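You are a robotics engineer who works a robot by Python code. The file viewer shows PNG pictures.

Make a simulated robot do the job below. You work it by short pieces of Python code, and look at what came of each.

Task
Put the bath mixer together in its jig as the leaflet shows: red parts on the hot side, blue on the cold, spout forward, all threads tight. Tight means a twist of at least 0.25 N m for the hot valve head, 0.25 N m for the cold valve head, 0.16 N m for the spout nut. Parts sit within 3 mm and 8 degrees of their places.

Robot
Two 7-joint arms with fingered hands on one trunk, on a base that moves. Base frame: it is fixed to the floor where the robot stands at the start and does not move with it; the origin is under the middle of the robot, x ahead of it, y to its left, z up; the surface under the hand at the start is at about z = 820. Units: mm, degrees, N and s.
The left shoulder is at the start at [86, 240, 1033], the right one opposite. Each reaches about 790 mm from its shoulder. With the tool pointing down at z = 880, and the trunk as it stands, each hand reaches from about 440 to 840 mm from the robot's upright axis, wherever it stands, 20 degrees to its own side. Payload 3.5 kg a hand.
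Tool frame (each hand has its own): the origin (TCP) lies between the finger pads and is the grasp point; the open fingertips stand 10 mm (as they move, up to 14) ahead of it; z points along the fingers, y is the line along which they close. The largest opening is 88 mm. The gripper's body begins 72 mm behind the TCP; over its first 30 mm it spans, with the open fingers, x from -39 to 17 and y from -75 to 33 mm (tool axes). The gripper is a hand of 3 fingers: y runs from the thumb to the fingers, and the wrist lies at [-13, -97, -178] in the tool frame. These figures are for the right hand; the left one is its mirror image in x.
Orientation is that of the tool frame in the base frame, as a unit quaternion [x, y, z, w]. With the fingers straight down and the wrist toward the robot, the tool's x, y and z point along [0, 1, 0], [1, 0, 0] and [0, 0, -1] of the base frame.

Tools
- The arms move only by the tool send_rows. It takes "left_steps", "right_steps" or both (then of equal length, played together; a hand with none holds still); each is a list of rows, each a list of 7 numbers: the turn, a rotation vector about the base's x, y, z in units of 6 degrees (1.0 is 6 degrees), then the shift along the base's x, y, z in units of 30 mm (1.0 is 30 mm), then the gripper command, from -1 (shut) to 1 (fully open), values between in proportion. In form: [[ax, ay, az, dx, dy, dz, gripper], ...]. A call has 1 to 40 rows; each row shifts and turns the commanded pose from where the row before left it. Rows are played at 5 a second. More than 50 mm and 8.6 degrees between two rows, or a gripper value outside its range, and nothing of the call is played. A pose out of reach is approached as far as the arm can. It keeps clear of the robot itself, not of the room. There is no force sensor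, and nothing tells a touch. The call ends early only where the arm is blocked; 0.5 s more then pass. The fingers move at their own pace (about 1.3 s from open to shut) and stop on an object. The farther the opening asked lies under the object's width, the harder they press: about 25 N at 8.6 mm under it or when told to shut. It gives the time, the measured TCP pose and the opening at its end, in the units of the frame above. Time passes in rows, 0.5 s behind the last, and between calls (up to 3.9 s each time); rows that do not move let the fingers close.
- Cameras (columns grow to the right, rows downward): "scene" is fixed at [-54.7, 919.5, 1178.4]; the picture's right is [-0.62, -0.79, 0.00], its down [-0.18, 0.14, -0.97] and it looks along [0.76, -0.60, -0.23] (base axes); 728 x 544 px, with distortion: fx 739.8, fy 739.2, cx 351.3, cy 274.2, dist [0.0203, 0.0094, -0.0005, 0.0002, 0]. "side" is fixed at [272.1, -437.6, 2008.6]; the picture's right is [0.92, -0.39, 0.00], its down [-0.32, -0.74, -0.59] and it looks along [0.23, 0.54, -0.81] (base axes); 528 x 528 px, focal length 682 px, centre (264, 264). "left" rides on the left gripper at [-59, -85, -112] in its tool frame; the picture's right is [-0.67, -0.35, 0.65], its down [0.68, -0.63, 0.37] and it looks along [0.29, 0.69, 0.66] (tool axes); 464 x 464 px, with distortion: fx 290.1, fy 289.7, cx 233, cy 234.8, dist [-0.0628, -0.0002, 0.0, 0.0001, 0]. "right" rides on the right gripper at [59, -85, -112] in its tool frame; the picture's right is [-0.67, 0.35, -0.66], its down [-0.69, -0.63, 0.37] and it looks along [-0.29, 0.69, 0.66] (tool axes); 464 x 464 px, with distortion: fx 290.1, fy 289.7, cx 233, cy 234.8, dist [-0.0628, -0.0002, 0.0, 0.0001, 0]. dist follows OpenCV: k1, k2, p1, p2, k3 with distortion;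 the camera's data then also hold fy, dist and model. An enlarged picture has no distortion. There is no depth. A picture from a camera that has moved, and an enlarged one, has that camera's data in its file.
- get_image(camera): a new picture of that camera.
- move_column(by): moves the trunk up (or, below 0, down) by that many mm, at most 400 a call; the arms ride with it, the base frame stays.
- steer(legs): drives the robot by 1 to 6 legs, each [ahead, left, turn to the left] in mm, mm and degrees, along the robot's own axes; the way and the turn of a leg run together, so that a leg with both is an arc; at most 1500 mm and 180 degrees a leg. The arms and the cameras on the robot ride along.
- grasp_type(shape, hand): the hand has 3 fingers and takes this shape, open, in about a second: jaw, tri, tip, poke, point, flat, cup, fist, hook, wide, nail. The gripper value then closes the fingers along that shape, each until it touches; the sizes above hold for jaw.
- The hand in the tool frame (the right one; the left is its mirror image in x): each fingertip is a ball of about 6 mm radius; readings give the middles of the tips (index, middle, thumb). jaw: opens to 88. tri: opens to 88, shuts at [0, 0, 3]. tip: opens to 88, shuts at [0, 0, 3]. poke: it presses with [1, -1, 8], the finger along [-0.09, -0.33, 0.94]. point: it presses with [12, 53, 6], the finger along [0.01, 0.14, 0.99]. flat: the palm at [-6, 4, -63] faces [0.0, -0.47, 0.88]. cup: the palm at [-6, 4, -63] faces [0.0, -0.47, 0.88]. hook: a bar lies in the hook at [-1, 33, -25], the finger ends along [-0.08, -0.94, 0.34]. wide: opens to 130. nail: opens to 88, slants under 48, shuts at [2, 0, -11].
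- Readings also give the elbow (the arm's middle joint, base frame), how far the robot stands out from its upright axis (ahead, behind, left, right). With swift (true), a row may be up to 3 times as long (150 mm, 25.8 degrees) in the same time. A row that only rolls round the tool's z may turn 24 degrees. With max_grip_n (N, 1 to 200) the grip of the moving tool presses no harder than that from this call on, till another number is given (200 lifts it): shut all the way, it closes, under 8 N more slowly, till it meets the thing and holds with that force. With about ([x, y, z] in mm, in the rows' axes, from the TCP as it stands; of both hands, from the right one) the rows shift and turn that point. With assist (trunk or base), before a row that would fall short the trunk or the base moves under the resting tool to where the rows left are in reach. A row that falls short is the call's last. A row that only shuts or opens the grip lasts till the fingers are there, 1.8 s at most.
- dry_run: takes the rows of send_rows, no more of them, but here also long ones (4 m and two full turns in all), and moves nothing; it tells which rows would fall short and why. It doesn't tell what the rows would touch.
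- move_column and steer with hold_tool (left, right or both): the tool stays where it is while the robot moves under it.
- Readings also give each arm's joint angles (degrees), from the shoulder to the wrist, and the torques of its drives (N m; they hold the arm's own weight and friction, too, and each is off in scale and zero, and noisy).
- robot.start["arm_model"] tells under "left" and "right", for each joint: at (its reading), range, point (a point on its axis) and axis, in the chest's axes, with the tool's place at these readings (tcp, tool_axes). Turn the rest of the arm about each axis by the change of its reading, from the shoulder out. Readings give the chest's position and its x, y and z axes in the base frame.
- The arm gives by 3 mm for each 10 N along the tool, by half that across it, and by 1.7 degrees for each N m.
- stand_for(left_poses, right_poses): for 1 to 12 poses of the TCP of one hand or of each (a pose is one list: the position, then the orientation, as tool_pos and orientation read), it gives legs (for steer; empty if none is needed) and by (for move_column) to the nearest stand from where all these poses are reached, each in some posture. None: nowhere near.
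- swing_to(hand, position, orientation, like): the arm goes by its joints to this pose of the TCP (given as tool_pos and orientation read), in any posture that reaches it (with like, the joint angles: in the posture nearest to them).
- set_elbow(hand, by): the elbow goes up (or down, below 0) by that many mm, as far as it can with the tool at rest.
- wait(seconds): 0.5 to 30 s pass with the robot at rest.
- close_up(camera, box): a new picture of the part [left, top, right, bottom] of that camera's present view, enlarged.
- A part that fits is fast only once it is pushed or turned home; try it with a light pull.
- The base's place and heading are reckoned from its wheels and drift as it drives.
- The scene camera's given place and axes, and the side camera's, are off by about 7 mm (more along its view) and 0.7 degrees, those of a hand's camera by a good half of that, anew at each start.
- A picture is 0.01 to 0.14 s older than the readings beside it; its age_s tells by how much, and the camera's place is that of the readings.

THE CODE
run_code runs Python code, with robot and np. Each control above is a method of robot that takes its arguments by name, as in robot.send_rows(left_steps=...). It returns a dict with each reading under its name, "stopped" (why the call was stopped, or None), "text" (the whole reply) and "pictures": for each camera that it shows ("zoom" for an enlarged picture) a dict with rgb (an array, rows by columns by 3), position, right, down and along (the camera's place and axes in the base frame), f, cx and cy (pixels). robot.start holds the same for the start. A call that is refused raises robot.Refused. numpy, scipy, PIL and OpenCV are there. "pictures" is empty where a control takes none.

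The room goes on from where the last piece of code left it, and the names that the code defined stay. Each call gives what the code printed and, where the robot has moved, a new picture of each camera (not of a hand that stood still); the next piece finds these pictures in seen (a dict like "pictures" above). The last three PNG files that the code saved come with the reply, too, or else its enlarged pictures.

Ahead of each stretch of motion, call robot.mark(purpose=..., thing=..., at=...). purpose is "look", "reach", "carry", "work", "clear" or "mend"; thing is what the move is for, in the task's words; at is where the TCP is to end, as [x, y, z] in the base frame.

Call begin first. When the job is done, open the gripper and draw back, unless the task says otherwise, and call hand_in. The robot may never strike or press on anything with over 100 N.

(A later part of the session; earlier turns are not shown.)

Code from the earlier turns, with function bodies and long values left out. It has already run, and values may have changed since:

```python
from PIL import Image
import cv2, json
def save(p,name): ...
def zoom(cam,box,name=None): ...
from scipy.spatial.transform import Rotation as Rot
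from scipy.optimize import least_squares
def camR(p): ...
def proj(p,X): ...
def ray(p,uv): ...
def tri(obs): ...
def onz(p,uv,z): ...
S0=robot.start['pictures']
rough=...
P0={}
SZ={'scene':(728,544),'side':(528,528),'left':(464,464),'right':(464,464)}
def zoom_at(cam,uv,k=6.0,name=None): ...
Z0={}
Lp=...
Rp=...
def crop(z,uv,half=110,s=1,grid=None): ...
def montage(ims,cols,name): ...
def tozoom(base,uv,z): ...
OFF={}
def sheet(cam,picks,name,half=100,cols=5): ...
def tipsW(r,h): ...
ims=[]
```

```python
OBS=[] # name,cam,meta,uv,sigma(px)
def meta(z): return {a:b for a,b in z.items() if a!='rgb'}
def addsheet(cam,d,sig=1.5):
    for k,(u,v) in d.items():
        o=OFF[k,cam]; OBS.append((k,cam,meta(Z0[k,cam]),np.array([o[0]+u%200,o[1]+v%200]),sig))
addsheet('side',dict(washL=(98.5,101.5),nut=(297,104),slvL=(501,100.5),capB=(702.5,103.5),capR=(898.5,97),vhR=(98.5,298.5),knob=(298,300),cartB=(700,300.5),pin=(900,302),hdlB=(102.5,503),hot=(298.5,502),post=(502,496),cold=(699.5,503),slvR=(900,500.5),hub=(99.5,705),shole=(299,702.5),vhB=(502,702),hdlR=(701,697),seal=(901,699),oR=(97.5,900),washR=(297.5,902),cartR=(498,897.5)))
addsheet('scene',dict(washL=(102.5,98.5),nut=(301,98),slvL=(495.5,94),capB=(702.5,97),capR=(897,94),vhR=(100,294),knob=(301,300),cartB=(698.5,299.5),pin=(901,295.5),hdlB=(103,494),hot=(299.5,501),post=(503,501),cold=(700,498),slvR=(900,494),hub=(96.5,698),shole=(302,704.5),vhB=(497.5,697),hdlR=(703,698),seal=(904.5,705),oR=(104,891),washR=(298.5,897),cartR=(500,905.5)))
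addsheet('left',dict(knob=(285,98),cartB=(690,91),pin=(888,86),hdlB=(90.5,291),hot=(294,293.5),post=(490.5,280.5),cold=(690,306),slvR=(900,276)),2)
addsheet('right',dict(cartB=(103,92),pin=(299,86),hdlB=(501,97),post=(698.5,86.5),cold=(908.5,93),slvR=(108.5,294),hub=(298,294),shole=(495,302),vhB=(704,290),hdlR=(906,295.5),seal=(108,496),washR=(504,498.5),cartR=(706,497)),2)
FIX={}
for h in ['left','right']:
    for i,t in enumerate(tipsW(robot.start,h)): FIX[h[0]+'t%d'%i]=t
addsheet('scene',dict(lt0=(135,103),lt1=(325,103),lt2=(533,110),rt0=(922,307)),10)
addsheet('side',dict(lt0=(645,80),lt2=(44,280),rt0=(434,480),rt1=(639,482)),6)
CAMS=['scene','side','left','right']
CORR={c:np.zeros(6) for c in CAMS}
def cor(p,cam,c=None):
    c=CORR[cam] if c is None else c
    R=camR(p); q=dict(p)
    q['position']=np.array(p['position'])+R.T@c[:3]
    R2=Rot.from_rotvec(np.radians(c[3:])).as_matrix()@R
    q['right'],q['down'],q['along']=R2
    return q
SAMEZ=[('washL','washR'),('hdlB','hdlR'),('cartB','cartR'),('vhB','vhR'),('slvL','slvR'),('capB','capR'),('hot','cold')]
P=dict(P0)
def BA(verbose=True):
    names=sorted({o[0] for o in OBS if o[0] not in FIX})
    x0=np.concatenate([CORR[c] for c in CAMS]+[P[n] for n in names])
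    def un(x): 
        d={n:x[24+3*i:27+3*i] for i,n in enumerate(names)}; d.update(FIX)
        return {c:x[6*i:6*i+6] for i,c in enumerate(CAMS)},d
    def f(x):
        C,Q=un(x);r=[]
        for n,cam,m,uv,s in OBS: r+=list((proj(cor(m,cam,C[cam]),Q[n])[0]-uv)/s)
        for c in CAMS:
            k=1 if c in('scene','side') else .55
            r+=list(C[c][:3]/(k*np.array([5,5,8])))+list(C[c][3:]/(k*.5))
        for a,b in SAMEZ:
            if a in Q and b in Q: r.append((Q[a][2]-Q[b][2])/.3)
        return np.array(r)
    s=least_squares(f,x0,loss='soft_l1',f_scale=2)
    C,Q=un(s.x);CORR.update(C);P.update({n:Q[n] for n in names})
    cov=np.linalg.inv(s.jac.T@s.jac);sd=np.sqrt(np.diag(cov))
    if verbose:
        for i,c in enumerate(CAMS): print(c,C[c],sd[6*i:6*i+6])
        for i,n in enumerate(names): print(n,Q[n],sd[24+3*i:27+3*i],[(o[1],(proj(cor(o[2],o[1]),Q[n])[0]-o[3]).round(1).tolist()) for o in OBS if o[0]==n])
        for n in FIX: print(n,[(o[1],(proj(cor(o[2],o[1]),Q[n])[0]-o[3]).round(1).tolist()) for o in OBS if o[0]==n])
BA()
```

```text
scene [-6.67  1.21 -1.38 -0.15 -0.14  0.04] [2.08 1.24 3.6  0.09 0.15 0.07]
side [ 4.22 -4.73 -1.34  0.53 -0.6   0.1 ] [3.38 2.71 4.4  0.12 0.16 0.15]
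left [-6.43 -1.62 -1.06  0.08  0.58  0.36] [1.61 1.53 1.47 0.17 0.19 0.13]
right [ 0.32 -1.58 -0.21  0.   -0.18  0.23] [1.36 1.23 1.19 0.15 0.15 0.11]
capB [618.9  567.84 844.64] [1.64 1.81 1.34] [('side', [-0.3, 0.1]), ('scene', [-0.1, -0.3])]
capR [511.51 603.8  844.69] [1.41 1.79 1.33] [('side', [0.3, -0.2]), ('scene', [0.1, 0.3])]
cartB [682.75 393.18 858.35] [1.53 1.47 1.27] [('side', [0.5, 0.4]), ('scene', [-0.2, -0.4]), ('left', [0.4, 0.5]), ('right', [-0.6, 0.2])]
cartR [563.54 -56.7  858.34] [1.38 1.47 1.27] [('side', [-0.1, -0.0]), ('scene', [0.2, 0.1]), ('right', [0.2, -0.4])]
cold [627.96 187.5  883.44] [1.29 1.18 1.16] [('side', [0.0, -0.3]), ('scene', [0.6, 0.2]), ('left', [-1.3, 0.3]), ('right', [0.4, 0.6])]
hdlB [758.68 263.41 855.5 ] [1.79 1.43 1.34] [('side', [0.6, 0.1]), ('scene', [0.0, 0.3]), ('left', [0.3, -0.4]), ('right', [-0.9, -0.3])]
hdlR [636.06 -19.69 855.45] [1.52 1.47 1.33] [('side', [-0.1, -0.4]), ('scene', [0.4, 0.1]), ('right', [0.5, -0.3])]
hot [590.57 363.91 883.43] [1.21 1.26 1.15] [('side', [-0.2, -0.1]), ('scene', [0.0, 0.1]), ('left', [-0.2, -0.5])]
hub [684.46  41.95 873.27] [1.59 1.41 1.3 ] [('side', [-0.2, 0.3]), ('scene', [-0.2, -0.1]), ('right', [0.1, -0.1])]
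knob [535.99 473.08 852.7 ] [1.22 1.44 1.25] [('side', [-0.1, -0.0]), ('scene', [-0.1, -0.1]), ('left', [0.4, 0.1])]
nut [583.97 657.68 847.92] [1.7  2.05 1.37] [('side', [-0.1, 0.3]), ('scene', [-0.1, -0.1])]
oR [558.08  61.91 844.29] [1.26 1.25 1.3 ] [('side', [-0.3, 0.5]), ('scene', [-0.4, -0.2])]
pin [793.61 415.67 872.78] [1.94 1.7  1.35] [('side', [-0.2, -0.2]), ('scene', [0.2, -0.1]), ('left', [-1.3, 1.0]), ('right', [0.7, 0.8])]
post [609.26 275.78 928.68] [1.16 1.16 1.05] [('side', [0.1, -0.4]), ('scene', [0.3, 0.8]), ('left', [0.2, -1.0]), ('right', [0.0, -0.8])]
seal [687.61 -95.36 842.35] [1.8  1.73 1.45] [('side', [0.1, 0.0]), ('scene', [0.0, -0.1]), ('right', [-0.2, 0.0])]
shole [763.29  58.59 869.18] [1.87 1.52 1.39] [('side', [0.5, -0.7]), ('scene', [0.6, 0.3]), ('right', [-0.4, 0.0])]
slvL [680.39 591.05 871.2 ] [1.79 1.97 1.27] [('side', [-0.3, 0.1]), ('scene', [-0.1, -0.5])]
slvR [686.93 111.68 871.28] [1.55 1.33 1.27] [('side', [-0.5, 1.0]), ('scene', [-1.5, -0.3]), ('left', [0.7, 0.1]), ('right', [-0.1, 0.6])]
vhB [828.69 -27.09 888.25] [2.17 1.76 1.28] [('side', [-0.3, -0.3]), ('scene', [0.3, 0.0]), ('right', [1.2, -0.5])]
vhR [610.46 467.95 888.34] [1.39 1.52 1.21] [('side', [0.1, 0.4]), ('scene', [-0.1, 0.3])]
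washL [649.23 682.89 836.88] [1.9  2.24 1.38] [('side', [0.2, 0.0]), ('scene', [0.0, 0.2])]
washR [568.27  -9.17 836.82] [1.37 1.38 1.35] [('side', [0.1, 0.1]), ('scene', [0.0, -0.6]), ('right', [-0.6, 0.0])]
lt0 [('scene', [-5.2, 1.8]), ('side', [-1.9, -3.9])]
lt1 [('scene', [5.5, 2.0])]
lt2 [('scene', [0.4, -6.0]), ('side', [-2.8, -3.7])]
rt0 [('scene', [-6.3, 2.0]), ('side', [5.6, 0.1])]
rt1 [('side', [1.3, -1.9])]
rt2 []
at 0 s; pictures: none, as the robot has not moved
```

```python
def elev(z,cam,X,z0,z1,hw=28,s=6,label=''):
    p=cor(z,cam); d=np.array(X)-p['position'];d[2]=0;d/=np.linalg.norm(d);e=np.array([d[1],-d[0],0])
    us=np.arange(-hw,hw,1/s);zs=np.arange(z1,z0,-1/s)
    U,Zz=np.meshgrid(us,zs);W=np.array([X[0],X[1],0])+U[...,None]*e+Zz[...,None]*np.array([0,0,1.])
    uv=proj(p,W.reshape(-1,3)).reshape(U.shape+(2,)).astype(np.float32)
    im=cv2.remap(z['rgb'],uv[...,0],uv[...,1],cv2.INTER_CUBIC)
    ov=im.copy()
    for zz in range(int(np.ceil(z0/5))*5,int(z1),5):
        v=int(round((z1-zz)*s));cv2.line(ov,(0,v),(im.shape[1],v),(0,255,0) if zz%10==0 else (0,160,0),1)
    for u in range(-(hw//5)*5,hw,5):
        c=int(round((u+hw)*s));cv2.line(ov,(c,0),(c,im.shape[0]),(255,0,255) if u==0 else (0,255,0) if u%10==0 else (0,160,0),1)
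    im=cv2.addWeighted(im,.65,ov,.35,0)
    for zz in range(int(np.ceil(z0/10))*10,int(z1),10): cv2.putText(im,str(zz),(0,int((z1-zz)*s)+4),cv2.FONT_HERSHEY_SIMPLEX,0.4,(255,255,0),1)
    cv2.putText(im,label,(40,14),cv2.FONT_HERSHEY_SIMPLEX,0.5,(255,255,0),1)
    return im
montage([elev(Z0[k,'scene'],'scene',P[k],825,880,label=k) for k in ['washL','nut','slvL','capR','knob','cartB','pin','hdlB','hub']],3,'a.png')
montage([elev(Z0[k,'scene'],'scene',P[k],825,895,label=k) for k in ['vhR','hot','seal','oR','washR','hdlR']],3,'b.png')
montage([elev(Z0[k,'scene'],'scene',P[k],860,940,label=k,s=8) for k in ['post','cold']],3,'c.png')
```

```text
at 0 s; pictures: a.png, b.png, c.png
```

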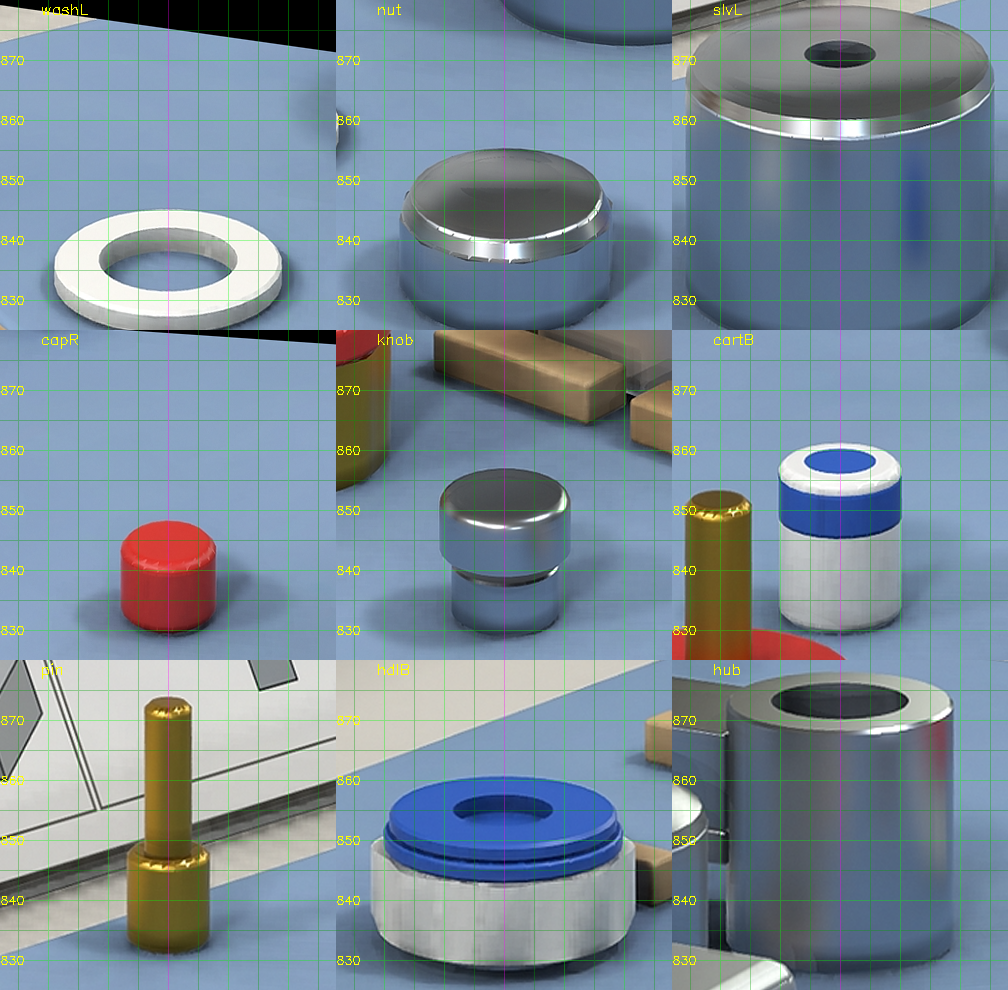

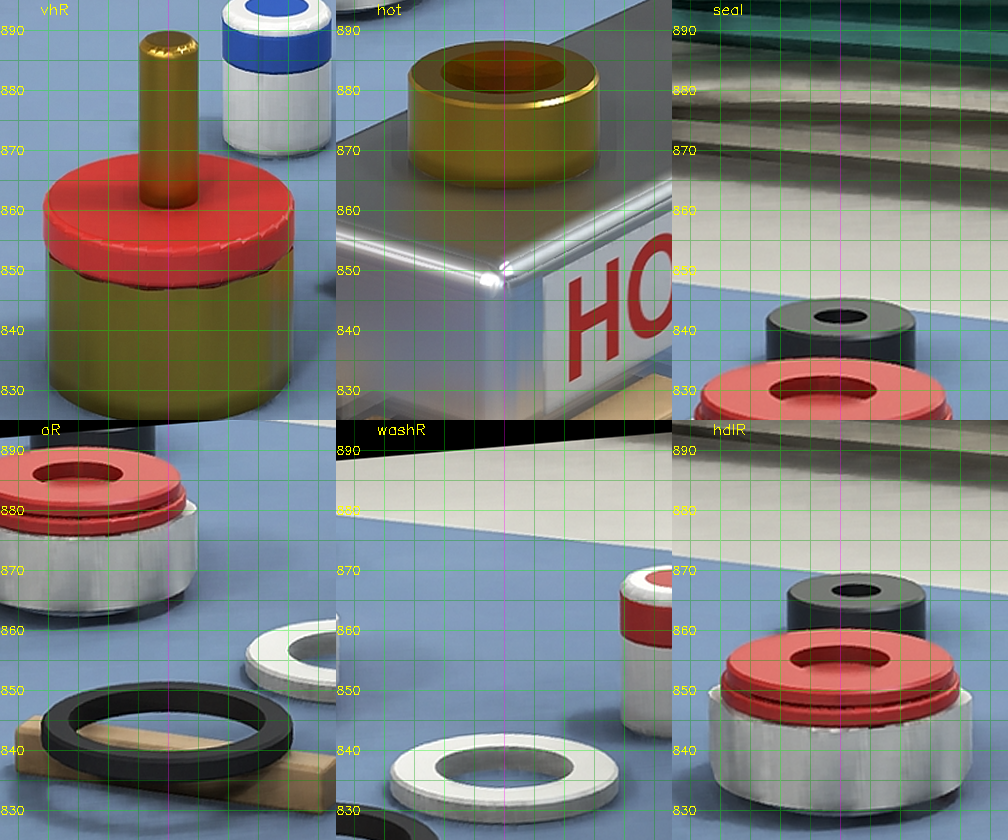

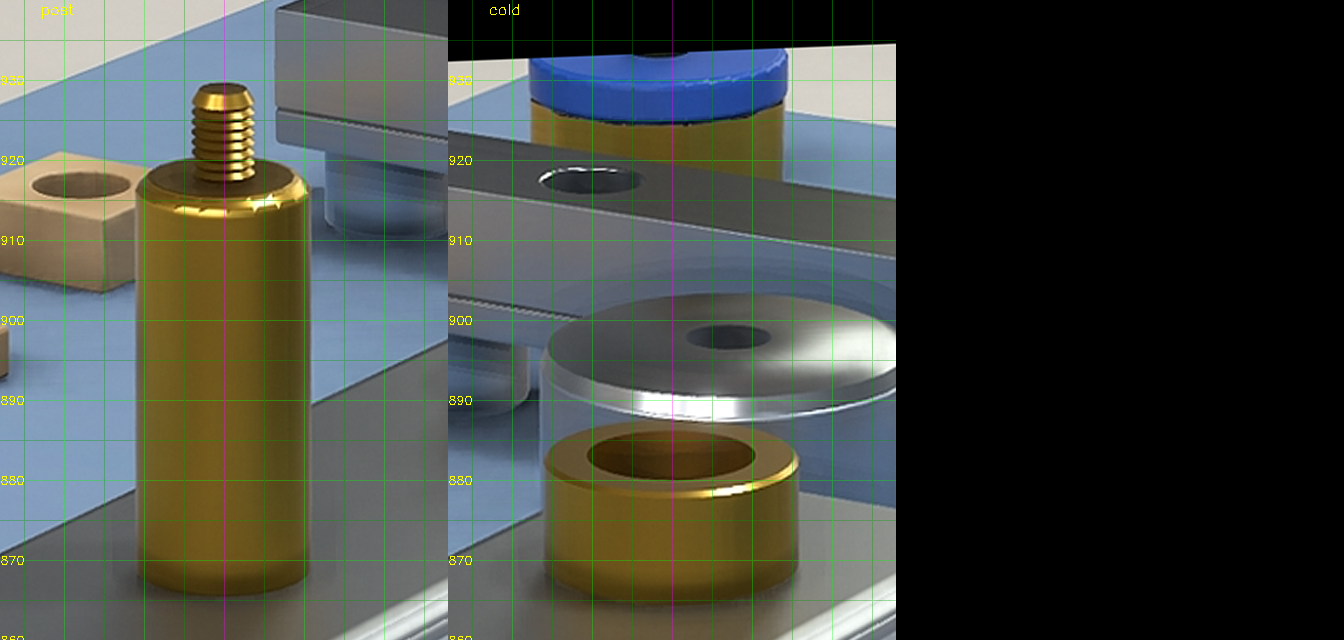

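```python
ZM=833.3
sd=cor(S0['side'],'side');sc=cor(S0['scene'],'scene')
UH=np.array([0.978,0.207,0]);VH=np.array([-0.207,0.978,0])
def uv_(X): d=np.array(X)-P['post']; return np.round([d@UH,d@VH,X[2]],0)
for n,px,z in [('mat',(107,195),ZM),('mat',(244,129),ZM),('mat',(493,382),ZM),('mat',(338,497),ZM),('tab',(100,207),820),('tab',(335,515),820),('leaf',(269,146),820),('leaf',(380,246),820)]:
    X=onz(sd,px,z);print(n,X,uv_(X))
for n,px in [('tab',(714,303)),('tab',(392,543))]:
    X=onz(sc,px,820);print(n,X,uv_(X))
X,e=tri([(sd,(459,132)),(sc,(238,157))]);print('leaf top R',X,e,uv_(X))
def Rdown(psi): 
    c,s=np.cos(np.radians(psi)),np.sin(np.radians(psi))
    return Rot.from_matrix(np.array([[-s,c,0],[c,s,0],[0,0,-1.]]).T)
def pose(p,psi): return list(map(float,p))+list(map(float,Rdown(psi).as_quat()))
L=[pose([*P[k][:2],845],y) for k,y in [('washL',10),('pin',0),('capR',0),('hdlB',-20)]]+[pose([470,455,845],0)]+[pose([*P[k][:2],900],y) for k,y in [('cold',-20),('hot',-100),('hot',50),('post',-100),('post',50)]]
Rr=[pose([*P[k][:2],845],y) for k,y in [('vhB',10),('seal',20),('cartR',20),('oR',20),('hub',102),('hub',-78)]]+[pose([*P[k][:2],900],y) for k,y in [('cold',-40),('cold',120),('hot',40),('post',102)]]
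print(robot.stand_for(left_poses=L,right_poses=Rr)['text'])
print(robot.stand_for(left_poses=L)['text'])
print(robot.stand_for(right_poses=Rr)['text'])
```

```text
mat [371.91 655.73 833.3 ] [-153.  421.  833.]
mat [743.8  734.17 833.3 ] [226. 420. 833.]
mat [915.46 -87.61 833.3 ] [ 224. -419.  833.]
mat [ 545.99 -163.68  833.3 ] [-153. -417.  833.]
tab [348.29 638.99 820.  ] [-180.  409.  820.]
tab [ 530.47 -185.64  820.  ] [-173. -435.  820.]
leaf [782.72 668.01 820.  ] [251. 348. 820.]
leaf [883.17 289.73 820.  ] [271. -43. 820.]
tab [ 557.93 -391.3   820.  ] [-188. -642.  820.]
tab [355.94 559.86 820.  ] [-189.  330.  820.]
leaf top R [1025.73  311.19 1086.69] [0.5789987296823812, 0.5789987296822938] [ 415.  -52. 1087.]
legs: [[300.0, 75.0, 0.0], [0.0, 0.0, 15.0]]
by: 200.0
legs: [[150.0, 75.0, 0.0], [0.0, 0.0, -15.0]]
by: -100.0
legs: [[150.0, 150.0, 0.0]]
by: 0.0
at 0 s; pictures: scene, side
```

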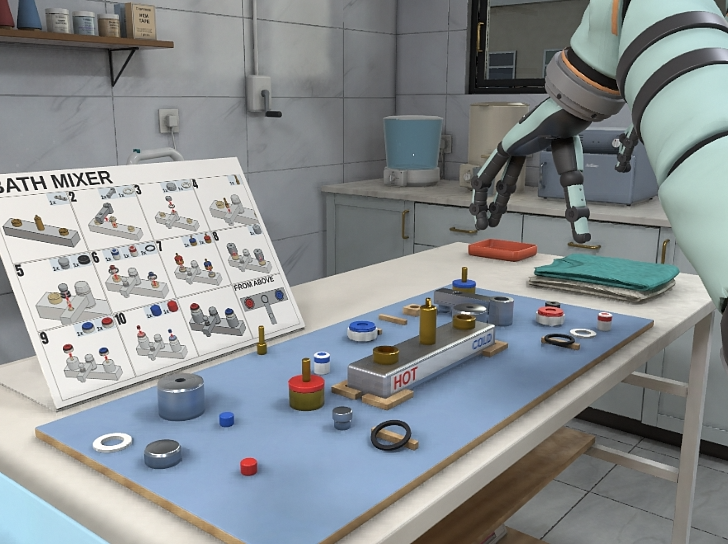

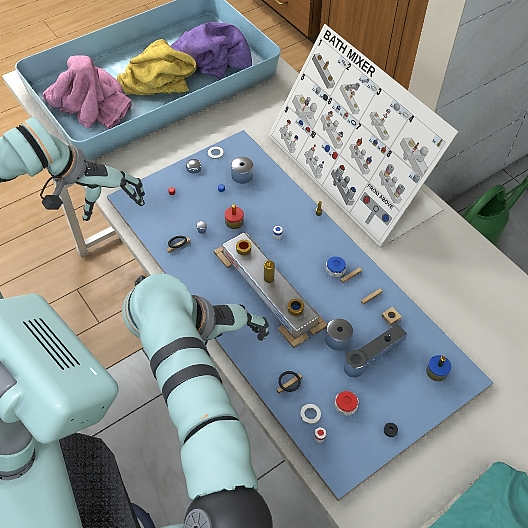

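```python
AM=robot.start['arm_model']
def rod(a,t):
    K=np.array([[0,-a[2],a[1]],[a[2],0,-a[0]],[-a[1],a[0],0]]);return np.eye(3)+np.sin(t)*K+(1-np.cos(t))*K@K
KM={h:dict(at=np.array(AM[h]['at']),lo=np.array(AM[h]['range'])[:,0],hi=np.array(AM[h]['range'])[:,1],pt=np.array(AM[h]['point']),ax=np.array(AM[h]['axis'])/np.linalg.norm(AM[h]['axis'],axis=1)[:,None],tcp=np.array(AM[h]['tcp']),R=Rot.from_matrix(np.array(AM[h]['tool_axes']).T).as_matrix()) for h in AM}
def fk(h,q):
    m=KM[h];R=np.eye(3);t=np.zeros(3);pts=[];axs=[]
    for i in range(7):
        pts.append(R@m['pt'][i]+t);axs.append(R@m['ax'][i])
        Ri=rod(m['ax'][i],np.radians(q[i]-m['at'][i]));t=t+R@(m['pt'][i]-Ri@m['pt'][i]);R=R@Ri
    return R@m['tcp']+t,R@m['R'],np.array(pts),np.array(axs)
def jac(h,q):
    p,R,pts,axs=fk(h,q);return p,R,np.vstack([np.cross(axs,p-pts).T,axs.T]),pts
def ik(h,p,R,q0,it=60,mar=3):
    m=KM[h];q=np.array(q0,float);W=np.array([1,1,1,200,200,200.])
    for _ in range(it):
        pp,RR,J,_p=jac(h,q);e=np.r_[p-pp,Rot.from_matrix(R@RR.T).as_rotvec()]*W
        if np.linalg.norm(e)<.3: return q,True
        J=J*W[:,None];free=np.ones(7,bool)
        for k in range(3):
            Jf=J*free;dq=np.degrees(Jf.T@np.linalg.solve(Jf@Jf.T+100*np.eye(6),e))
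            bad=free&(((q>=m['hi']-mar)&(dq>0))|((q<=m['lo']+mar)&(dq<0)))
            if not bad.any():break
            free&=~bad
        dq*=min(1,20/max(1e-9,np.abs(dq).max()));q=np.clip(q+dq,m['lo']+mar,m['hi']-mar)
    return q,False
CH0=(np.array(robot.start['chest position']),np.array(robot.start['chest axes']).T)
def chest_for(u,v,hd):
    b=P['post']+u*UH+v*VH;Rz=Rot.from_euler('z',hd,degrees=True).as_matrix()
    return np.array([b[0],b[1],0])+Rz@(CH0[0]-np.array([3.8,-.4,0])),Rz@CH0[1]
def ikw(h,ch,p,psi,q0): return ik(h,ch[1].T@(np.array(p)-ch[0]),ch[1].T@Rdown(psi).as_matrix(),q0)
def yawrange(h,ch,p):
    y0=12+(30 if h=='right' else -30)
    q,ok=ikw(h,ch,p,y0,KM[h]['at'])
    if not ok: return None
    out=[]
    for s in(-1,1):
        y=y0;qq=q
        while abs(y-y0)<400:
            q2,ok=ikw(h,ch,p,y+10*s,qq)
            if not ok:break
            y+=10*s;qq=q2
        out.append(y)
    return out,q.round(0)
P['oL']=np.array([472,457,843.])
for u in(-580,-520,-460):
    ch=chest_for(u,0,12);print('u',u)
    for h,k,z in [('left','washL',835),('left','pin',860),('left','oL',840),('left','hot',890),('left','post',930),('left','cold',890),('right','vhB',850),('right','cartR',850),('right','hub',860),('right','cold',890),('right','post',930),('right','hot',890)]:
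        print(h,k,yawrange(h,ch,[*P[k][:2],z]))
```

```text
u -580
left washL None
left pin None
left oL ([-68, 32], array([-33., 141.,  35., 124.,  71., -23.,  68.]))
left hot None
left post None
left cold None
right vhB None
right cartR None
right hub None
right cold ([-308, 52], array([ 113.,   63.,  -92.,  107., -120.,   57., -147.]))
right post ([-98, 52], array([ 119.,   49.,  -89.,   98., -119.,   65., -145.]))
right hot ([-58, 62], array([ 119.,   32.,  -90.,   86., -123.,   64., -138.]))
u -520
left washL None
left pin None
left oL ([-88, 42], array([-35., 130.,  40., 137.,  66., -36.,  76.]))
left hot None
left post None
left cold None
right vhB None
right cartR ([32, 42], array([  54.,  121.,  -55.,  139., -101.,   29., -169.]))
right hub ([-328, 42], array([ 108.,   88.,  -98.,  116., -109.,   43., -163.]))
right cold ([-308, 62], array([ 115.,   68.,  -93.,  121., -127.,   60., -136.]))
right post ([-298, 62], array([ 122.,   53.,  -89.,  112., -125.,   69., -134.]))
right hot ([-88, 72], array([ 121.,   35.,  -91.,  100., -129.,   68., -126.]))
u -460
left washL ([-18, 72], array([-57., 134.,  47.,  82., 155., -33., -32.]))
left pin None
left oL None
left hot None
left post None
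left cold None
right vhB None
right cartR None
right hub ([-318, 42], array([ 107.,   97.,  -97.,  130., -118.,   45., -156.]))
right cold ([-298, 72], array([ 117.,   71.,  -93.,  134., -134.,   66., -127.]))
right post ([-288, 72], array([ 124.,   54.,  -89.,  125., -129.,   73., -123.]))
right hot ([-288, 82], array([ 125.,   35.,  -92.,  112., -134.,   73., -115.]))
at 0 s; pictures: none, as the robot has not moved
```

```python
import time
rng=np.random.default_rng(0)
def sols(h,ch,p,psi,n=8):
    m=KM[h];out=[]
    for i in range(n):
        q0=m['lo']+(m['hi']-m['lo'])*rng.uniform(.15,.85,7)
        q,ok=ikw(h,ch,p,psi,q0)
        if ok: out.append(q)
    return out
t=time.time()
ch=chest_for(-520,0,12)
for h,k,z in [('left','washL',835),('left','pin',860),('left','hot',890),('right','vhB',850),('right','cold',890)]:
  for psi in ([12,-40] if h=='left' else [12,60]):
    print(h,k,psi)
    for q in sols(h,ch,[*P[k][:2],z],psi,10)[:5]:
        pts=fk(h,q)[2]; print('   ',q.round(0),'elbow',uv_(ch[0]+ch[1]@pts[3]))
print(time.time()-t)
print(fk('right',KM['right']['at'])[2])
```

```text
left washL 12
    [ 130.   73. -144.   86.  108.  -22.   38.] elbow [-213.  432. 1169.]
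    [  67.   77.  -47.   86. -129.   66. -169.] elbow [-247.  491. 1016.]
    [127.  14. 139.  86. -54. -61. -69.] elbow [-119.  186. 1133.]
    [  52.   56.   -8.   85. -158.   93.  168.] elbow [-238.  454.  913.]
    [  51.   56.   -8.   85. -159.   93.  167.] elbow [-237.  453.  911.]
left washL -40
    [ 116.   70. -135.   59.  -19.   58.   83.] elbow [-187.  428. 1123.]
    [  69.   67.  -37.   59. -101.   85.  103.] elbow [-213.  462.  991.]
    [  65.   37.   24.   59.   92. -128.  -14.] elbow [-173.  374.  905.]
    [ 93.  17.  88.  60.  97. 137.  30.] elbow [-111.  257.  978.]
    [119.  31. 144.  59. -62. -94. -86.] elbow [-114.  280. 1112.]
left pin 12
    [  92.   34.  -54.   62. -157.   86. -159.] elbow [-112.  287.  999.]
    [ 93. -17.  57.  62. -18. -89.  16.] elbow [-161.   82.  953.]
    [ 84.  25. -31.  61.  60. -96.  65.] elbow [-118.  262.  955.]
    [  80.    9.   -3.   61.   36. -103.   52.] elbow [-132.  203.  918.]
    [ 86. -12.  40.  62. 119.  95. 148.] elbow [-154.  109.  931.]
left pin -40
    [108.  38. -94.  43. 145. -58. -20.] elbow [-108.  282. 1070.]
    [ 91.  30. -40.  42. 101. -81.  -7.] elbow [-110.  275.  998.]
    [ 87.  15.   4.  42.  67. -99.  -9.] elbow [-115.  225.  962.]
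    [ 93.  33. -49.  42. 108. -76.  -8.] elbow [-109.  281. 1010.]
    [ 87.  18.  -4.  42.  73. -96.  -8.] elbow [-114.  235.  966.]
left hot 12
    [ 57. -20.   4. 120.  79. 160. 106.] elbow [-245.   99.  822.]
    [ 155.   43. -139.  121. -120.   43.  -78.] elbow [-206.  265. 1278.]
    [ 104.   59.  -76.  122.   91. -100.  120.] elbow [-147.  385. 1089.]
    [ 57. -19.   4. 120.  79. 161. 105.] elbow [-244.  102.  821.]
    [  90.   54.  -60.  121.   92. -115.  121.] elbow [-143.  383. 1029.]
left hot -40
    [  61.   29.  -12.  114.  101. -129.   49.] elbow [-179.  325.  860.]
    [  60.   23.   -8.  114.  102. -136.   51.] elbow [-182.  303.  848.]
    [  59.   11.    1.  114.  107. -158.   58.] elbow [-190.  244.  827.]
    [ 99.  69. -75. 116. 100. -59.  38.] elbow [-179.  430. 1086.]
    [  72.   54.  -37.  115. -135.   91.  169.] elbow [-173.  412.  964.]
right vhB 12
    [  59.   36.    6.   82.   64. -110.   41.] elbow [-188. -368.  876.]
    [  59.   41.    0.   82.   67. -106.   43.] elbow [-193. -387.  887.]
    [ 130.   66. -141.   83.  110.  -25.   44.] elbow [-188. -401. 1174.]
    [  59.   34.    8.   82.   62. -111.   40.] elbow [-187. -362.  873.]
    [  81.   -0.   61.   83.   11. -111.   -4.] elbow [-140. -181.  907.]
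right vhB 60
    [ 73.  60. -34.  59. 118. -86. -17.] elbow [-187. -435.  985.]
    [ 93.  12.  81.  60. 106. 131.  45.] elbow [-111. -230.  976.]
    [ 97.  70. -88.  60. 149. -62. -34.] elbow [-187. -440. 1072.]
    [  67.   42.    5.   59.   96. -112.  -10.] elbow [-169. -382.  925.]
    [  87.   14.   69.   60.   37. -135.  -30.] elbow [-117. -245.  953.]
right cold 12
    [  57.  -20.    5.  120.   39. -159.   65.] elbow [-246.  -97.  822.]
    [  57.  -20.    5.  120.   40. -159.   66.] elbow [-245.  -97.  822.]
    [  76.   43.  -41.  121.   95. -137.  122.] elbow [-147. -359.  947.]
    [ 158.   39. -144.  121. -119.   37.  -73.] elbow [-215. -244. 1289.]
    [ 158.   39. -144.  121.   80.  -37.  126.] elbow [-215. -243. 1289.]
right cold 60
    [  68.   49.  -31.  116. -145.  101.  167.] elbow [-173. -397.  936.]
    [ 82.  63. -52. 116.  97. -78.  47.] elbow [-175. -427. 1019.]
    [ 95.  68. -69. 117.  97. -65.  45.] elbow [-178. -430. 1071.]
    [101.  69. -77. 117.  96. -59.  45.] elbow [-180. -428. 1093.]
    [ 81.  61. -50. 116.  97. -80.  47.] elbow [-174. -426. 1010.]
2.2901623249053955
[[  36.6 -174.7    0.2]
 [  46.3 -231.2   35.8]
 [  86.4 -245.8  115.4]
 [ 183.5 -251.6  304.6]
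 [ 198.5 -158.5  322.3]
 [ 202.1   35.1  305.4]
 [ 246.4   35.3  272.7]]
at 0 s; pictures: none, as the robot has not moved
```

```python
zoom('scene',[440,0,728,260],'a.png')
zoom('side',[0,100,160,260],'b.png')
zoom('side',[0,250,280,528],'c.png')
def yawrange(h,ch,p,q0,y0):
    q,ok=ikw(h,ch,p,y0,q0)
    if not ok: return None
    out=[]
    for s in(-1,1):
        y=y0;qq=q
        while abs(y-y0)<300:
            q2,ok=ikw(h,ch,p,y+10*s,qq)
            if not ok or np.abs(q2-qq).max()>45:break
            y+=10*s;qq=q2
        out.append(y)
    return out,q.round(0)
QA={'left':[95,55,-60,110,95,-95,60],'right':[95,55,-60,110,95,-85,60]}
for u in(-560,-520,-480):
    ch=chest_for(u,0,12);print('u',u)
    for h,k,z in [('left','washL',835),('left','pin',860),('left','oL',840),('left','hot',890),('left','post',930),('left','cold',890),('right','vhB',850),('right','cartR',850),('right','hub',860),('right','cold',890),('right','post',930),('right','hot',890)]:
        print(h,k,yawrange(h,ch,[*P[k][:2],z],QA[h],-8 if h=='left' else 32))
```

```text
u -560
left washL ([-48, 112], array([ 73.,  69., -47.,  65., 106., -66.,   7.]))
left pin ([-18, 32], array([ 97.,  27., -53.,  37.,  85., -69.,  27.]))
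left oL ([-128, 52], array([ 68.,  85., -53., 137.,  77., -74.,  79.]))
left hot ([-118, 92], array([ 90.,  58., -60., 112.,  87., -90.,  83.]))
left post ([-128, 82], array([101.,  44., -63., 103.,  91., -97.,  91.]))
left cold ([-118, 82], array([102.,  27., -67.,  90.,  84., -95.,  95.]))
right vhB ([-78, 62], array([ 80.,  62., -51.,  61., 103., -68.,  12.]))
right cartR ([-38, 132], array([ 59., 112., -54., 135.,  84., -42.,  49.]))
right hub ([-78, 132], array([ 75.,  78., -54., 108.,  89., -68.,  52.]))
right cold ([-68, 142], array([ 92.,  59., -63., 113.,  87., -86.,  83.]))
right post ([-58, 152], array([104.,  45., -67., 103.,  92., -94.,  91.]))
right hot ([-58, 142], array([105.,  28., -70.,  91.,  85., -93.,  95.]))
u -520
left washL ([-68, 132], array([ 67.,  77., -47.,  79., 105., -62.,  13.]))
left pin ([-48, 62], array([ 92.,  37., -55.,  60.,  83., -75.,  43.]))
left oL None
left hot ([-128, 92], array([ 90.,  61., -61., 122.,  87., -92.,  91.]))
left post ([-128, 82], array([ 103.,   46.,  -65.,  112.,   93., -100.,  100.]))
left cold ([-148, 72], array([ 104.,   28.,  -69.,   99.,   86., -100.,  104.]))
right vhB ([-98, 82], array([ 75.,  71., -51.,  76., 102., -65.,  19.]))
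right cartR ([32, 132], array([ 31., 126., -34., 141.,  74., -25.,  56.]))
right hub ([-68, 132], array([ 73.,  84., -54., 118.,  87., -67.,  58.]))
right cold ([-68, 152], array([ 92.,  62., -64., 122.,  87., -89.,  90.]))
right post ([-58, 152], array([105.,  47., -68., 112.,  93., -97., 100.]))
right hot ([-48, 172], array([106.,  30., -72., 100.,  86., -97., 104.]))
u -480
left washL ([-98, 122], array([ 62.,  85., -46.,  91., 105., -57.,  17.]))
left pin ([-78, 82], array([ 89.,  43., -56.,  76.,  83., -78.,  54.]))
left oL None
left hot ([-128, 92], array([ 91.,  63., -62., 131.,  88., -95.,  99.]))
left post ([-128, 82], array([ 105.,   47.,  -66.,  120.,   96., -103.,  109.]))
left cold ([-148, 72], array([ 106.,   29.,  -71.,  107.,   88., -104.,  114.]))
right vhB ([-98, 112], array([ 71.,  79., -51.,  89., 101., -62.,  25.]))
right cartR None
right hub ([-38, 132], array([ 71.,  90., -54., 127.,  85., -66.,  63.]))
right cold ([-68, 152], array([ 93.,  64., -65., 131.,  88., -92.,  99.]))
right post ([-58, 152], array([ 107.,   48.,  -69.,  121.,   95., -100.,  109.]))
right hot ([-48, 172], array([ 108.,   30.,  -73.,  108.,   89., -101.,  114.]))
at 0 s; pictures: a.png, b.png, c.png
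```

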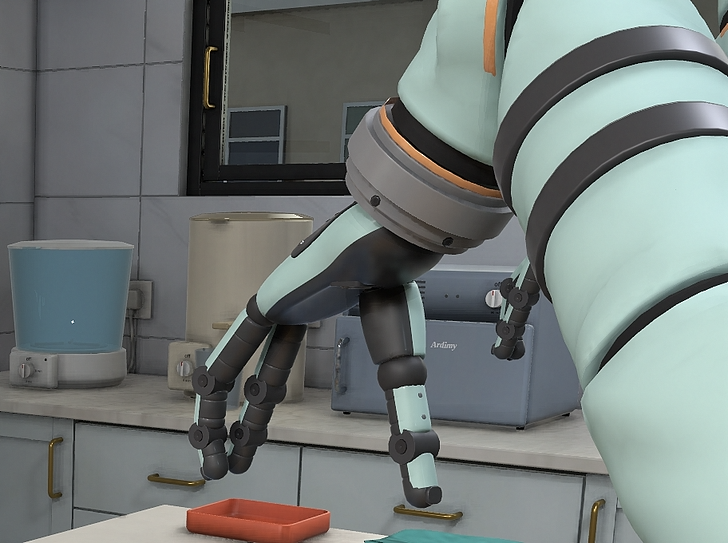

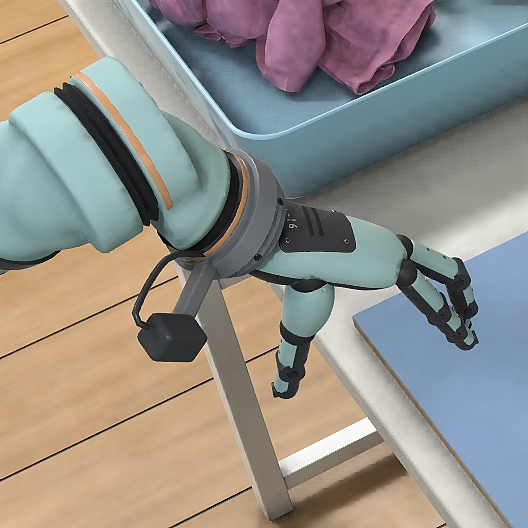

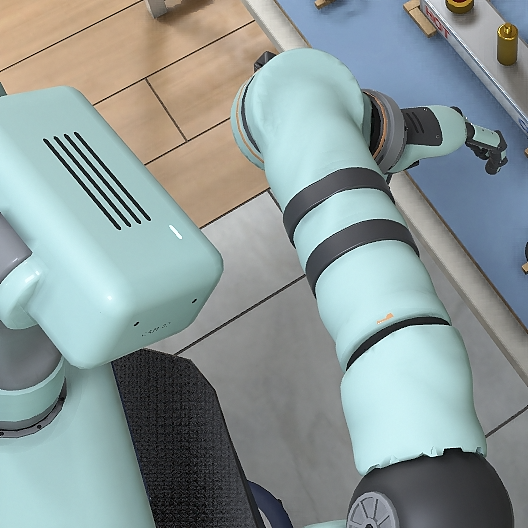

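```python
LAST=dict(robot.start)
def show(r,hs=('left','right')):
    global LAST
    LAST.update({k:v for k,v in r.items() if k not in('pictures',)})
    print('t',r.get('time_s'),'stopped',r['stopped'])
    for h in hs:
        if h+'_tool_pos' not in r: continue
        R=Rot.from_quat(r[h+'_orientation']).as_matrix()
        print(h,r[h+'_tool_pos'],'yaw %.1f'%np.degrees(np.arctan2(R[1,1],R[0,1])),'tilt',np.degrees(R[:2,2]).round(2),'w',r[h+'_width'],r[h+'_shape'],'tips',r[h+'_fingertips'])
        print('   q',r[h+'_joint angles'],'tq',r[h+'_joint torques'],'elb',r[h+'_elbow'])
    return r
robot.mark(purpose='reach',thing='white washer',at=[649,683,900])
r=show(robot.steer(legs=[[89,155,12]]));print(r['text'])
```

```text
t 2.1 stopped None
left [337.8, 629.5, 1068.4] yaw 12.0 tilt [-0.14 -0.18] w 87.6 jaw tips [[-4.4, 49.0, 2.2], [9.2, 49.7, 3.9], [0.5, -50.0, 0.7]]
   q [-25.3, 89.7, 88.1, 124.6, 140.6, -116.5, 71.2] tq [1.14, 5.18, 2.89, -2.7, -0.27, 0.09, -0.01] elb [31.5, 703.9, 1072.1]
right [492.7, 305.8, 1093.7] yaw 12.0 tilt [-0.14 -0.18] w 87.3 jaw tips [[4.9, 49.1, 1.8], [-9.6, 50.4, 2.7], [-0.8, -49.7, 0.8]]
   q [150.7, 41.7, -84.9, 103.3, -113.6, 104.0, -119.2] tq [11.12, 2.85, 4.51, -3.03, -0.3, -0.36, 0.2] elb [441.7, -15.6, 1279.3]
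time_s: 2.1
left_tool_pos: [337.8, 629.5, 1068.4]
left_orientation: [0.629, 0.777, -0.002, 0.0]
left_width: 87.6
left_shape: jaw
left_fingertips: [[-4.4, 49.0, 2.2], [9.2, 49.7, 3.9], [0.5, -50.0, 0.7]]
left_joint angles: [-25.3, 89.7, 88.1, 124.6, 140.6, -116.5, 71.2]
left_joint torques: [1.14, 5.18, 2.89, -2.7, -0.27, 0.09, -0.01]
left_elbow: [31.5, 703.9, 1072.1]
right_tool_pos: [492.7, 305.8, 1093.7]
right_orientation: [0.629, 0.777, -0.002, 0.0]
right_width: 87.3
right_shape: jaw
right_fingertips: [[4.9, 49.1, 1.8], [-9.6, 50.4, 2.7], [-0.8, -49.7, 0.8]]
right_joint angles: [150.7, 41.7, -84.9, 103.3, -113.6, 104.0, -119.2]
right_joint torques: [11.12, 2.85, 4.51, -3.03, -0.3, -0.36, 0.2]
right_elbow: [441.7, -15.6, 1279.3]
trunk travel left (down, up): [-125.0, 330.0]
robot x, y, heading: [74.7, 161.3, 12.2]
stands out: [503.0, 263.0, 610.0, 307.0]
chest position: [130.4, 176.6, 1038.5]
chest axes: [[0.9376, 0.2003, -0.2843], [-0.2094, 0.9778, -0.0014], [0.2778, 0.0609, 0.9587]]
at 2 s; pictures: scene, right, left, side
```

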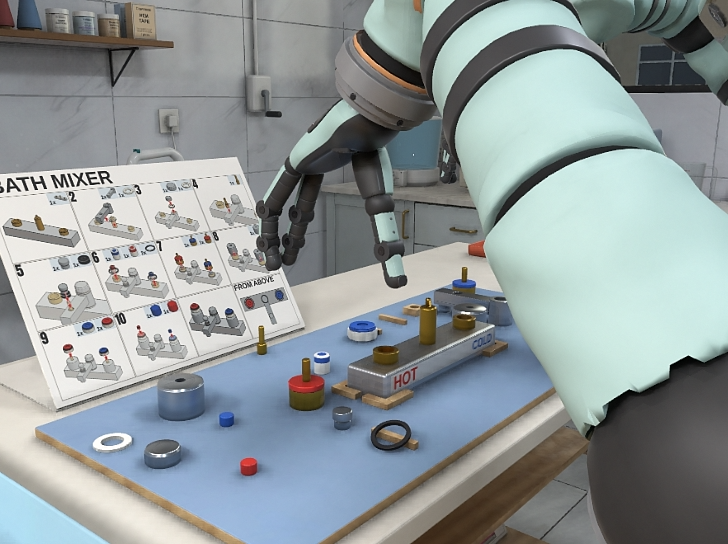

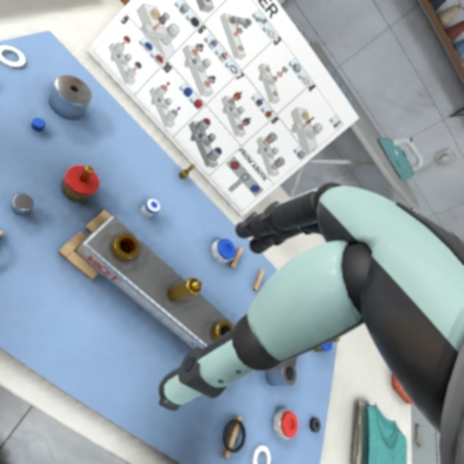

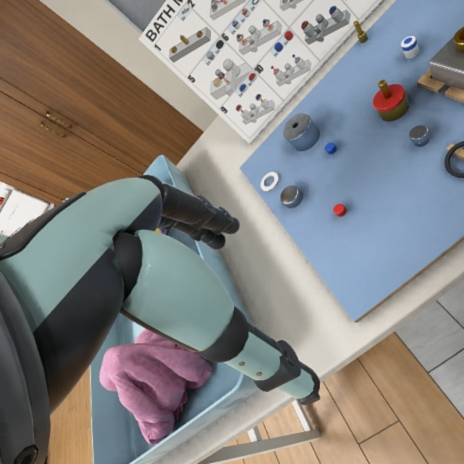

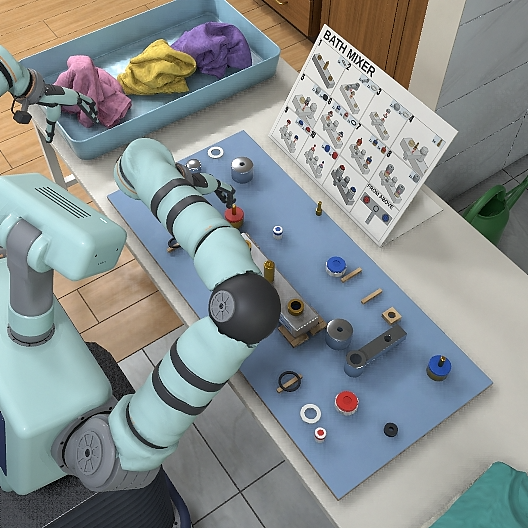

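```python
PEND={}
def look(pairs,name='a.png',half=100,cols=5,k=6.0):
    """pairs: (cam, pointname). crops centred on the prediction"""
    ims=[];PEND.clear();base={}
    for i,(cam,n) in enumerate(pairs):
        if cam not in base: base[cam]=robot.get_image(camera=cam)['pictures'][cam]
        uv=proj(cor(base[cam],cam),P[n])[0]
        z=zoom_at(cam,uv,k);c,o=crop(z,proj(cor(z,cam),P[n])[0],half)
        cv2.putText(c,n+' '+cam,(3,14),cv2.FONT_HERSHEY_SIMPLEX,0.45,(255,255,0),1);ims.append(c);PEND[n,cam]=(z,o,2*half)
    montage(ims,cols,name)
look([('left',n) for n in ['washL','nut','slvL','capB','capR','vhR','knob','cartB','pin']]+[('right',n) for n in ['washL','slvL','capB','vhR','knob','cartB','pin','hot','post','hdlB','hdlR','seal','washR']])
```

```text
at 2 s; pictures: a.png
```

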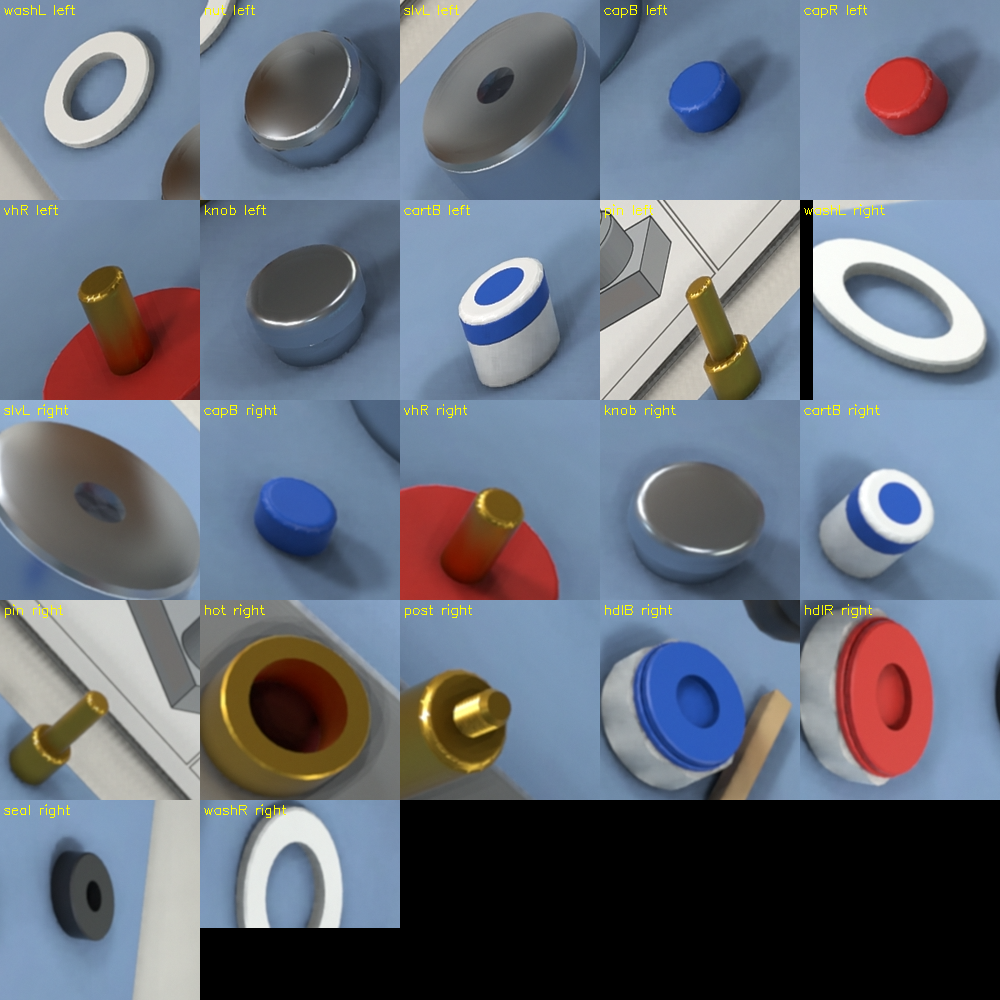

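```python
OB=[(n,cam,m,uv,s,'s0'+cam,0) for n,cam,m,uv,s in OBS]   # ..., view id, epoch
ODO=np.zeros(3);VN={}
PIV=np.array([609.,276,0])
def odoT(o):
    R=Rot.from_euler('z',o[2],degrees=True).as_matrix();return R,PIV-R@PIV+np.array([o[0],o[1],0])
def cor(p,cam,c=None,epoch=1,odo=None):
    c=CORR[cam] if c is None else c
    R=camR(p); q=dict(p)
    pos=np.array(p['position'])+R.T@c[:3]
    R2=Rot.from_rotvec(np.radians(c[3:])).as_matrix()@R
    if epoch==0 or cam in('scene','side'):
        Ro,to=odoT(ODO if odo is None else odo);pos=Ro@pos+to;R2=R2@Ro.T
    q['position']=pos;q['right'],q['down'],q['along']=R2
    return q
def add(view,cam,d,sig=2):
    for k,(u,v) in d.items():
        z,o,w=PEND[k,cam];OB.append((k,cam,meta(z),np.array([o[0]+u%w,o[1]+v%w]),sig,view+cam,1))
def BA(verbose=True,only=None):
    global ODO
    names=sorted({o[0] for o in OB if o[0] not in FIX});views=sorted({o[5] for o in OB if o[1] in('left','right')})
    nn=27+3*len(names)
    x0=np.concatenate([CORR[c] for c in CAMS]+[ODO]+[P[n] for n in names]+[VN.get(v,np.zeros(6)) for v in views])
    groups={}
    for o in OB: groups.setdefault((o[5],o[1],o[6]),[]).append(o)
    G=[]
    for (v,cam,ep),os_ in groups.items():
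        G.append((v,cam,ep,os_[0][2],[o[0] for o in os_],np.array([(o[3]-[o[2]['cx'],o[2]['cy']])/o[2]['f'] for o in os_]),np.array([o[2]['f']/o[4] for o in os_]),np.array([o[2]['f'] for o in os_])))
    def un(x):
        d={n:x[27+3*i:30+3*i] for i,n in enumerate(names)};Ro,to=odoT(x[24:27]); d.update({k:Ro@v+to for k,v in FIX.items()})
        return {c:x[6*i:6*i+6] for i,c in enumerate(CAMS)},x[24:27],d,{v:x[nn+6*i:nn+6*i+6] for i,v in enumerate(views)}
    def f(x,rep=False):
        C,od,Q,V=un(x);r=[]
        for v,cam,ep,m,ns,xy,w,fs in G:
            q=cor(m,cam,C[cam]+V.get(v,0),ep,od);c=(np.array([Q[n] for n in ns])-q['position'])@np.array([q['right'],q['down'],q['along']]).T
            e=c[:,:2]/c[:,2:]-xy;r.append((e*w[:,None]).ravel())
            if rep and (only is None or v.startswith(only)): print(v,V.get(v,''),{n:(ee*ff).round(1).tolist() for n,ee,ff in zip(ns,e,fs)})
        for c in CAMS:
            k=1 if c in('scene','side') else .6
            r+=[C[c][:3]/(k*np.array([5,5,8])),C[c][3:]/(k*.5)]
        r.append(od/[4,4,.4])
        for v in views: r.append(V[v]/[.3,.3,.3,.07,.07,.07])
        r.append([(Q[a][2]-Q[b][2])/.2 for a,b in SAMEZ if a in Q and b in Q])
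        return np.concatenate(r)
    s=least_squares(f,x0,loss='soft_l1',f_scale=2,x_scale='jac')
    C,ODO,Q,V=un(s.x);CORR.update(C);P.update({n:Q[n] for n in names});VN.update(V)
    sd=np.sqrt(np.diag(np.linalg.inv(s.jac.T@s.jac)))
    if verbose:
        for i,c in enumerate(CAMS): print(c,C[c],sd[6*i:6*i+6])
        print('odo',ODO,sd[24:27]);print({n:Q[n].round(1).tolist() for n in names});i=names.index('post');print('sd post',sd[27+3*i:30+3*i]);f(s.x,True)
add('s1','left',dict(washL=(98,88.5),slvL=(495,85),capB=(699,86.5),capR=(897,85.5),vhR=(101,282),knob=(301,283),cartB=(499.5,287),pin=(699,285)))
add('s1','right',dict(washL=(898,299),slvL=(100,502),capB=(297,501),vhR=(499,506),knob=(701,505),cartB=(899,502.5),pin=(97,703),hot=(298,705),post=(499,706),hdlB=(698,702),hdlR=(894,696),seal=(94,896),washR=(295,892)))
BA(only='s1')
def chest(): return np.array(LAST['chest position']),np.array(LAST['chest axes']).T
ch=chest()
for h,k,z,y in [('left','washL',900,12),('left','post',930,-20),('left','post',880,-20),('right','hub',900,102),('right','hub',900,-78),('right','post',930,102),('right','post',930,-78)]:
    print(h,k,y,ikw(h,ch,[*P[k][:2],z],y,QA[h]),yawrange(h,ch,[*P[k][:2],z],QA[h],-8 if h=='left' else 32)[0])
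```

```text
scene [-6.15  1.1  -1.21 -0.14 -0.11  0.05] [2.06 1.17 3.38 0.08 0.15 0.07]
side [ 4.58 -5.26 -1.53  0.55 -0.59  0.12] [3.13 2.59 4.32 0.12 0.15 0.14]
left [-5.87 -0.87 -0.27  0.11  0.52  0.35] [1.44 1.4  1.29 0.16 0.17 0.13]
right [ 0.5  -3.19 -0.59  0.17 -0.27  0.32] [1.3  1.05 1.12 0.13 0.15 0.12]
odo [ 0.86 -1.32  0.02] [0.88 1.09 0.1 ]
{'capB': [619.3, 566.5, 844.7], 'capR': [512.2, 602.4, 844.8], 'cartB': [683.5, 391.9, 858.3], 'cartR': [564.8, -58.1, 858.3], 'cold': [628.9, 186.3, 883.4], 'hdlB': [759.6, 262.1, 855.4], 'hdlR': [637.2, -21.0, 855.4], 'hot': [591.2, 362.6, 883.4], 'hub': [685.6, 40.7, 873.2], 'knob': [536.7, 471.5, 852.7], 'nut': [584.6, 656.2, 847.9], 'oR': [559.1, 60.5, 844.3], 'pin': [794.4, 414.3, 872.6], 'post': [610.0, 274.5, 928.7], 'seal': [688.8, -96.8, 842.4], 'shole': [764.4, 57.3, 869.1], 'slvL': [681.3, 589.6, 871.2], 'slvR': [688.0, 110.5, 871.2], 'vhB': [829.8, -28.3, 888.2], 'vhR': [611.1, 466.4, 888.3], 'washL': [649.8, 681.5, 836.8], 'washR': [569.5, -10.5, 836.8]}
sd post [1.4  1.4  1.02]
s1left [ 0.13  0.2   0.07  0.1  -0.05 -0.04] {'washL': [0.0, -0.8], 'slvL': [2.2, 1.1], 'capB': [-1.0, 0.0], 'capR': [1.7, 0.5], 'vhR': [-0.6, 1.1], 'knob': [-0.4, 0.6], 'cartB': [0.1, -1.0], 'pin': [-0.2, 0.5]}
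s1right [ 0.15 -0.07  0.03  0.03 -0.09  0.01] {'washL': [-0.7, 1.2], 'slvL': [-0.7, -0.2], 'capB': [0.5, 0.8], 'vhR': [1.0, -1.1], 'knob': [0.2, -0.0], 'cartB': [0.0, 0.6], 'pin': [1.0, -0.5], 'hot': [0.9, -0.8], 'post': [-0.7, -1.5], 'hdlB': [-0.4, -0.1], 'hdlR': [0.7, -0.1], 'seal': [-0.5, -0.5], 'washR': [0.0, 2.3]}
left washL 12 (array([ 77.77,  75.72, -48.95,  79.4 ,  95.1 , -74.56,  44.58]), True) [-58, 122]
left post -20 (array([ 98.21,  45.36, -59.69, 105.97,  92.6 , -91.79,  77.6 ]), True) [-128, 82]
left post -20 (array([ 92.27,  44.01, -61.53, 107.09,  84.59, -88.32,  77.35]), True) [-138, 82]
right hub 102 (array([ 78.59,  68.62, -45.59,  81.44, 147.08, -99.33, -29.46]), True) [-78, 122]
right hub -78 (array([ 143.32,   44.04, -140.18,   90.94,  140.68,  -94.58,  168.13]), True) [-78, 122]
right post 102 (array([ 93.87,  42.9 , -52.43,  86.72, 127.39, -87.75,  -2.31]), True) [-58, 152]
right post -78 (array([ 149.99,   14.9 , -133.32,   75.24,  161.  ,  -95.61,  169.  ]), False) [-58, 152]
at 2 s; pictures: none, as the robot has not moved
```

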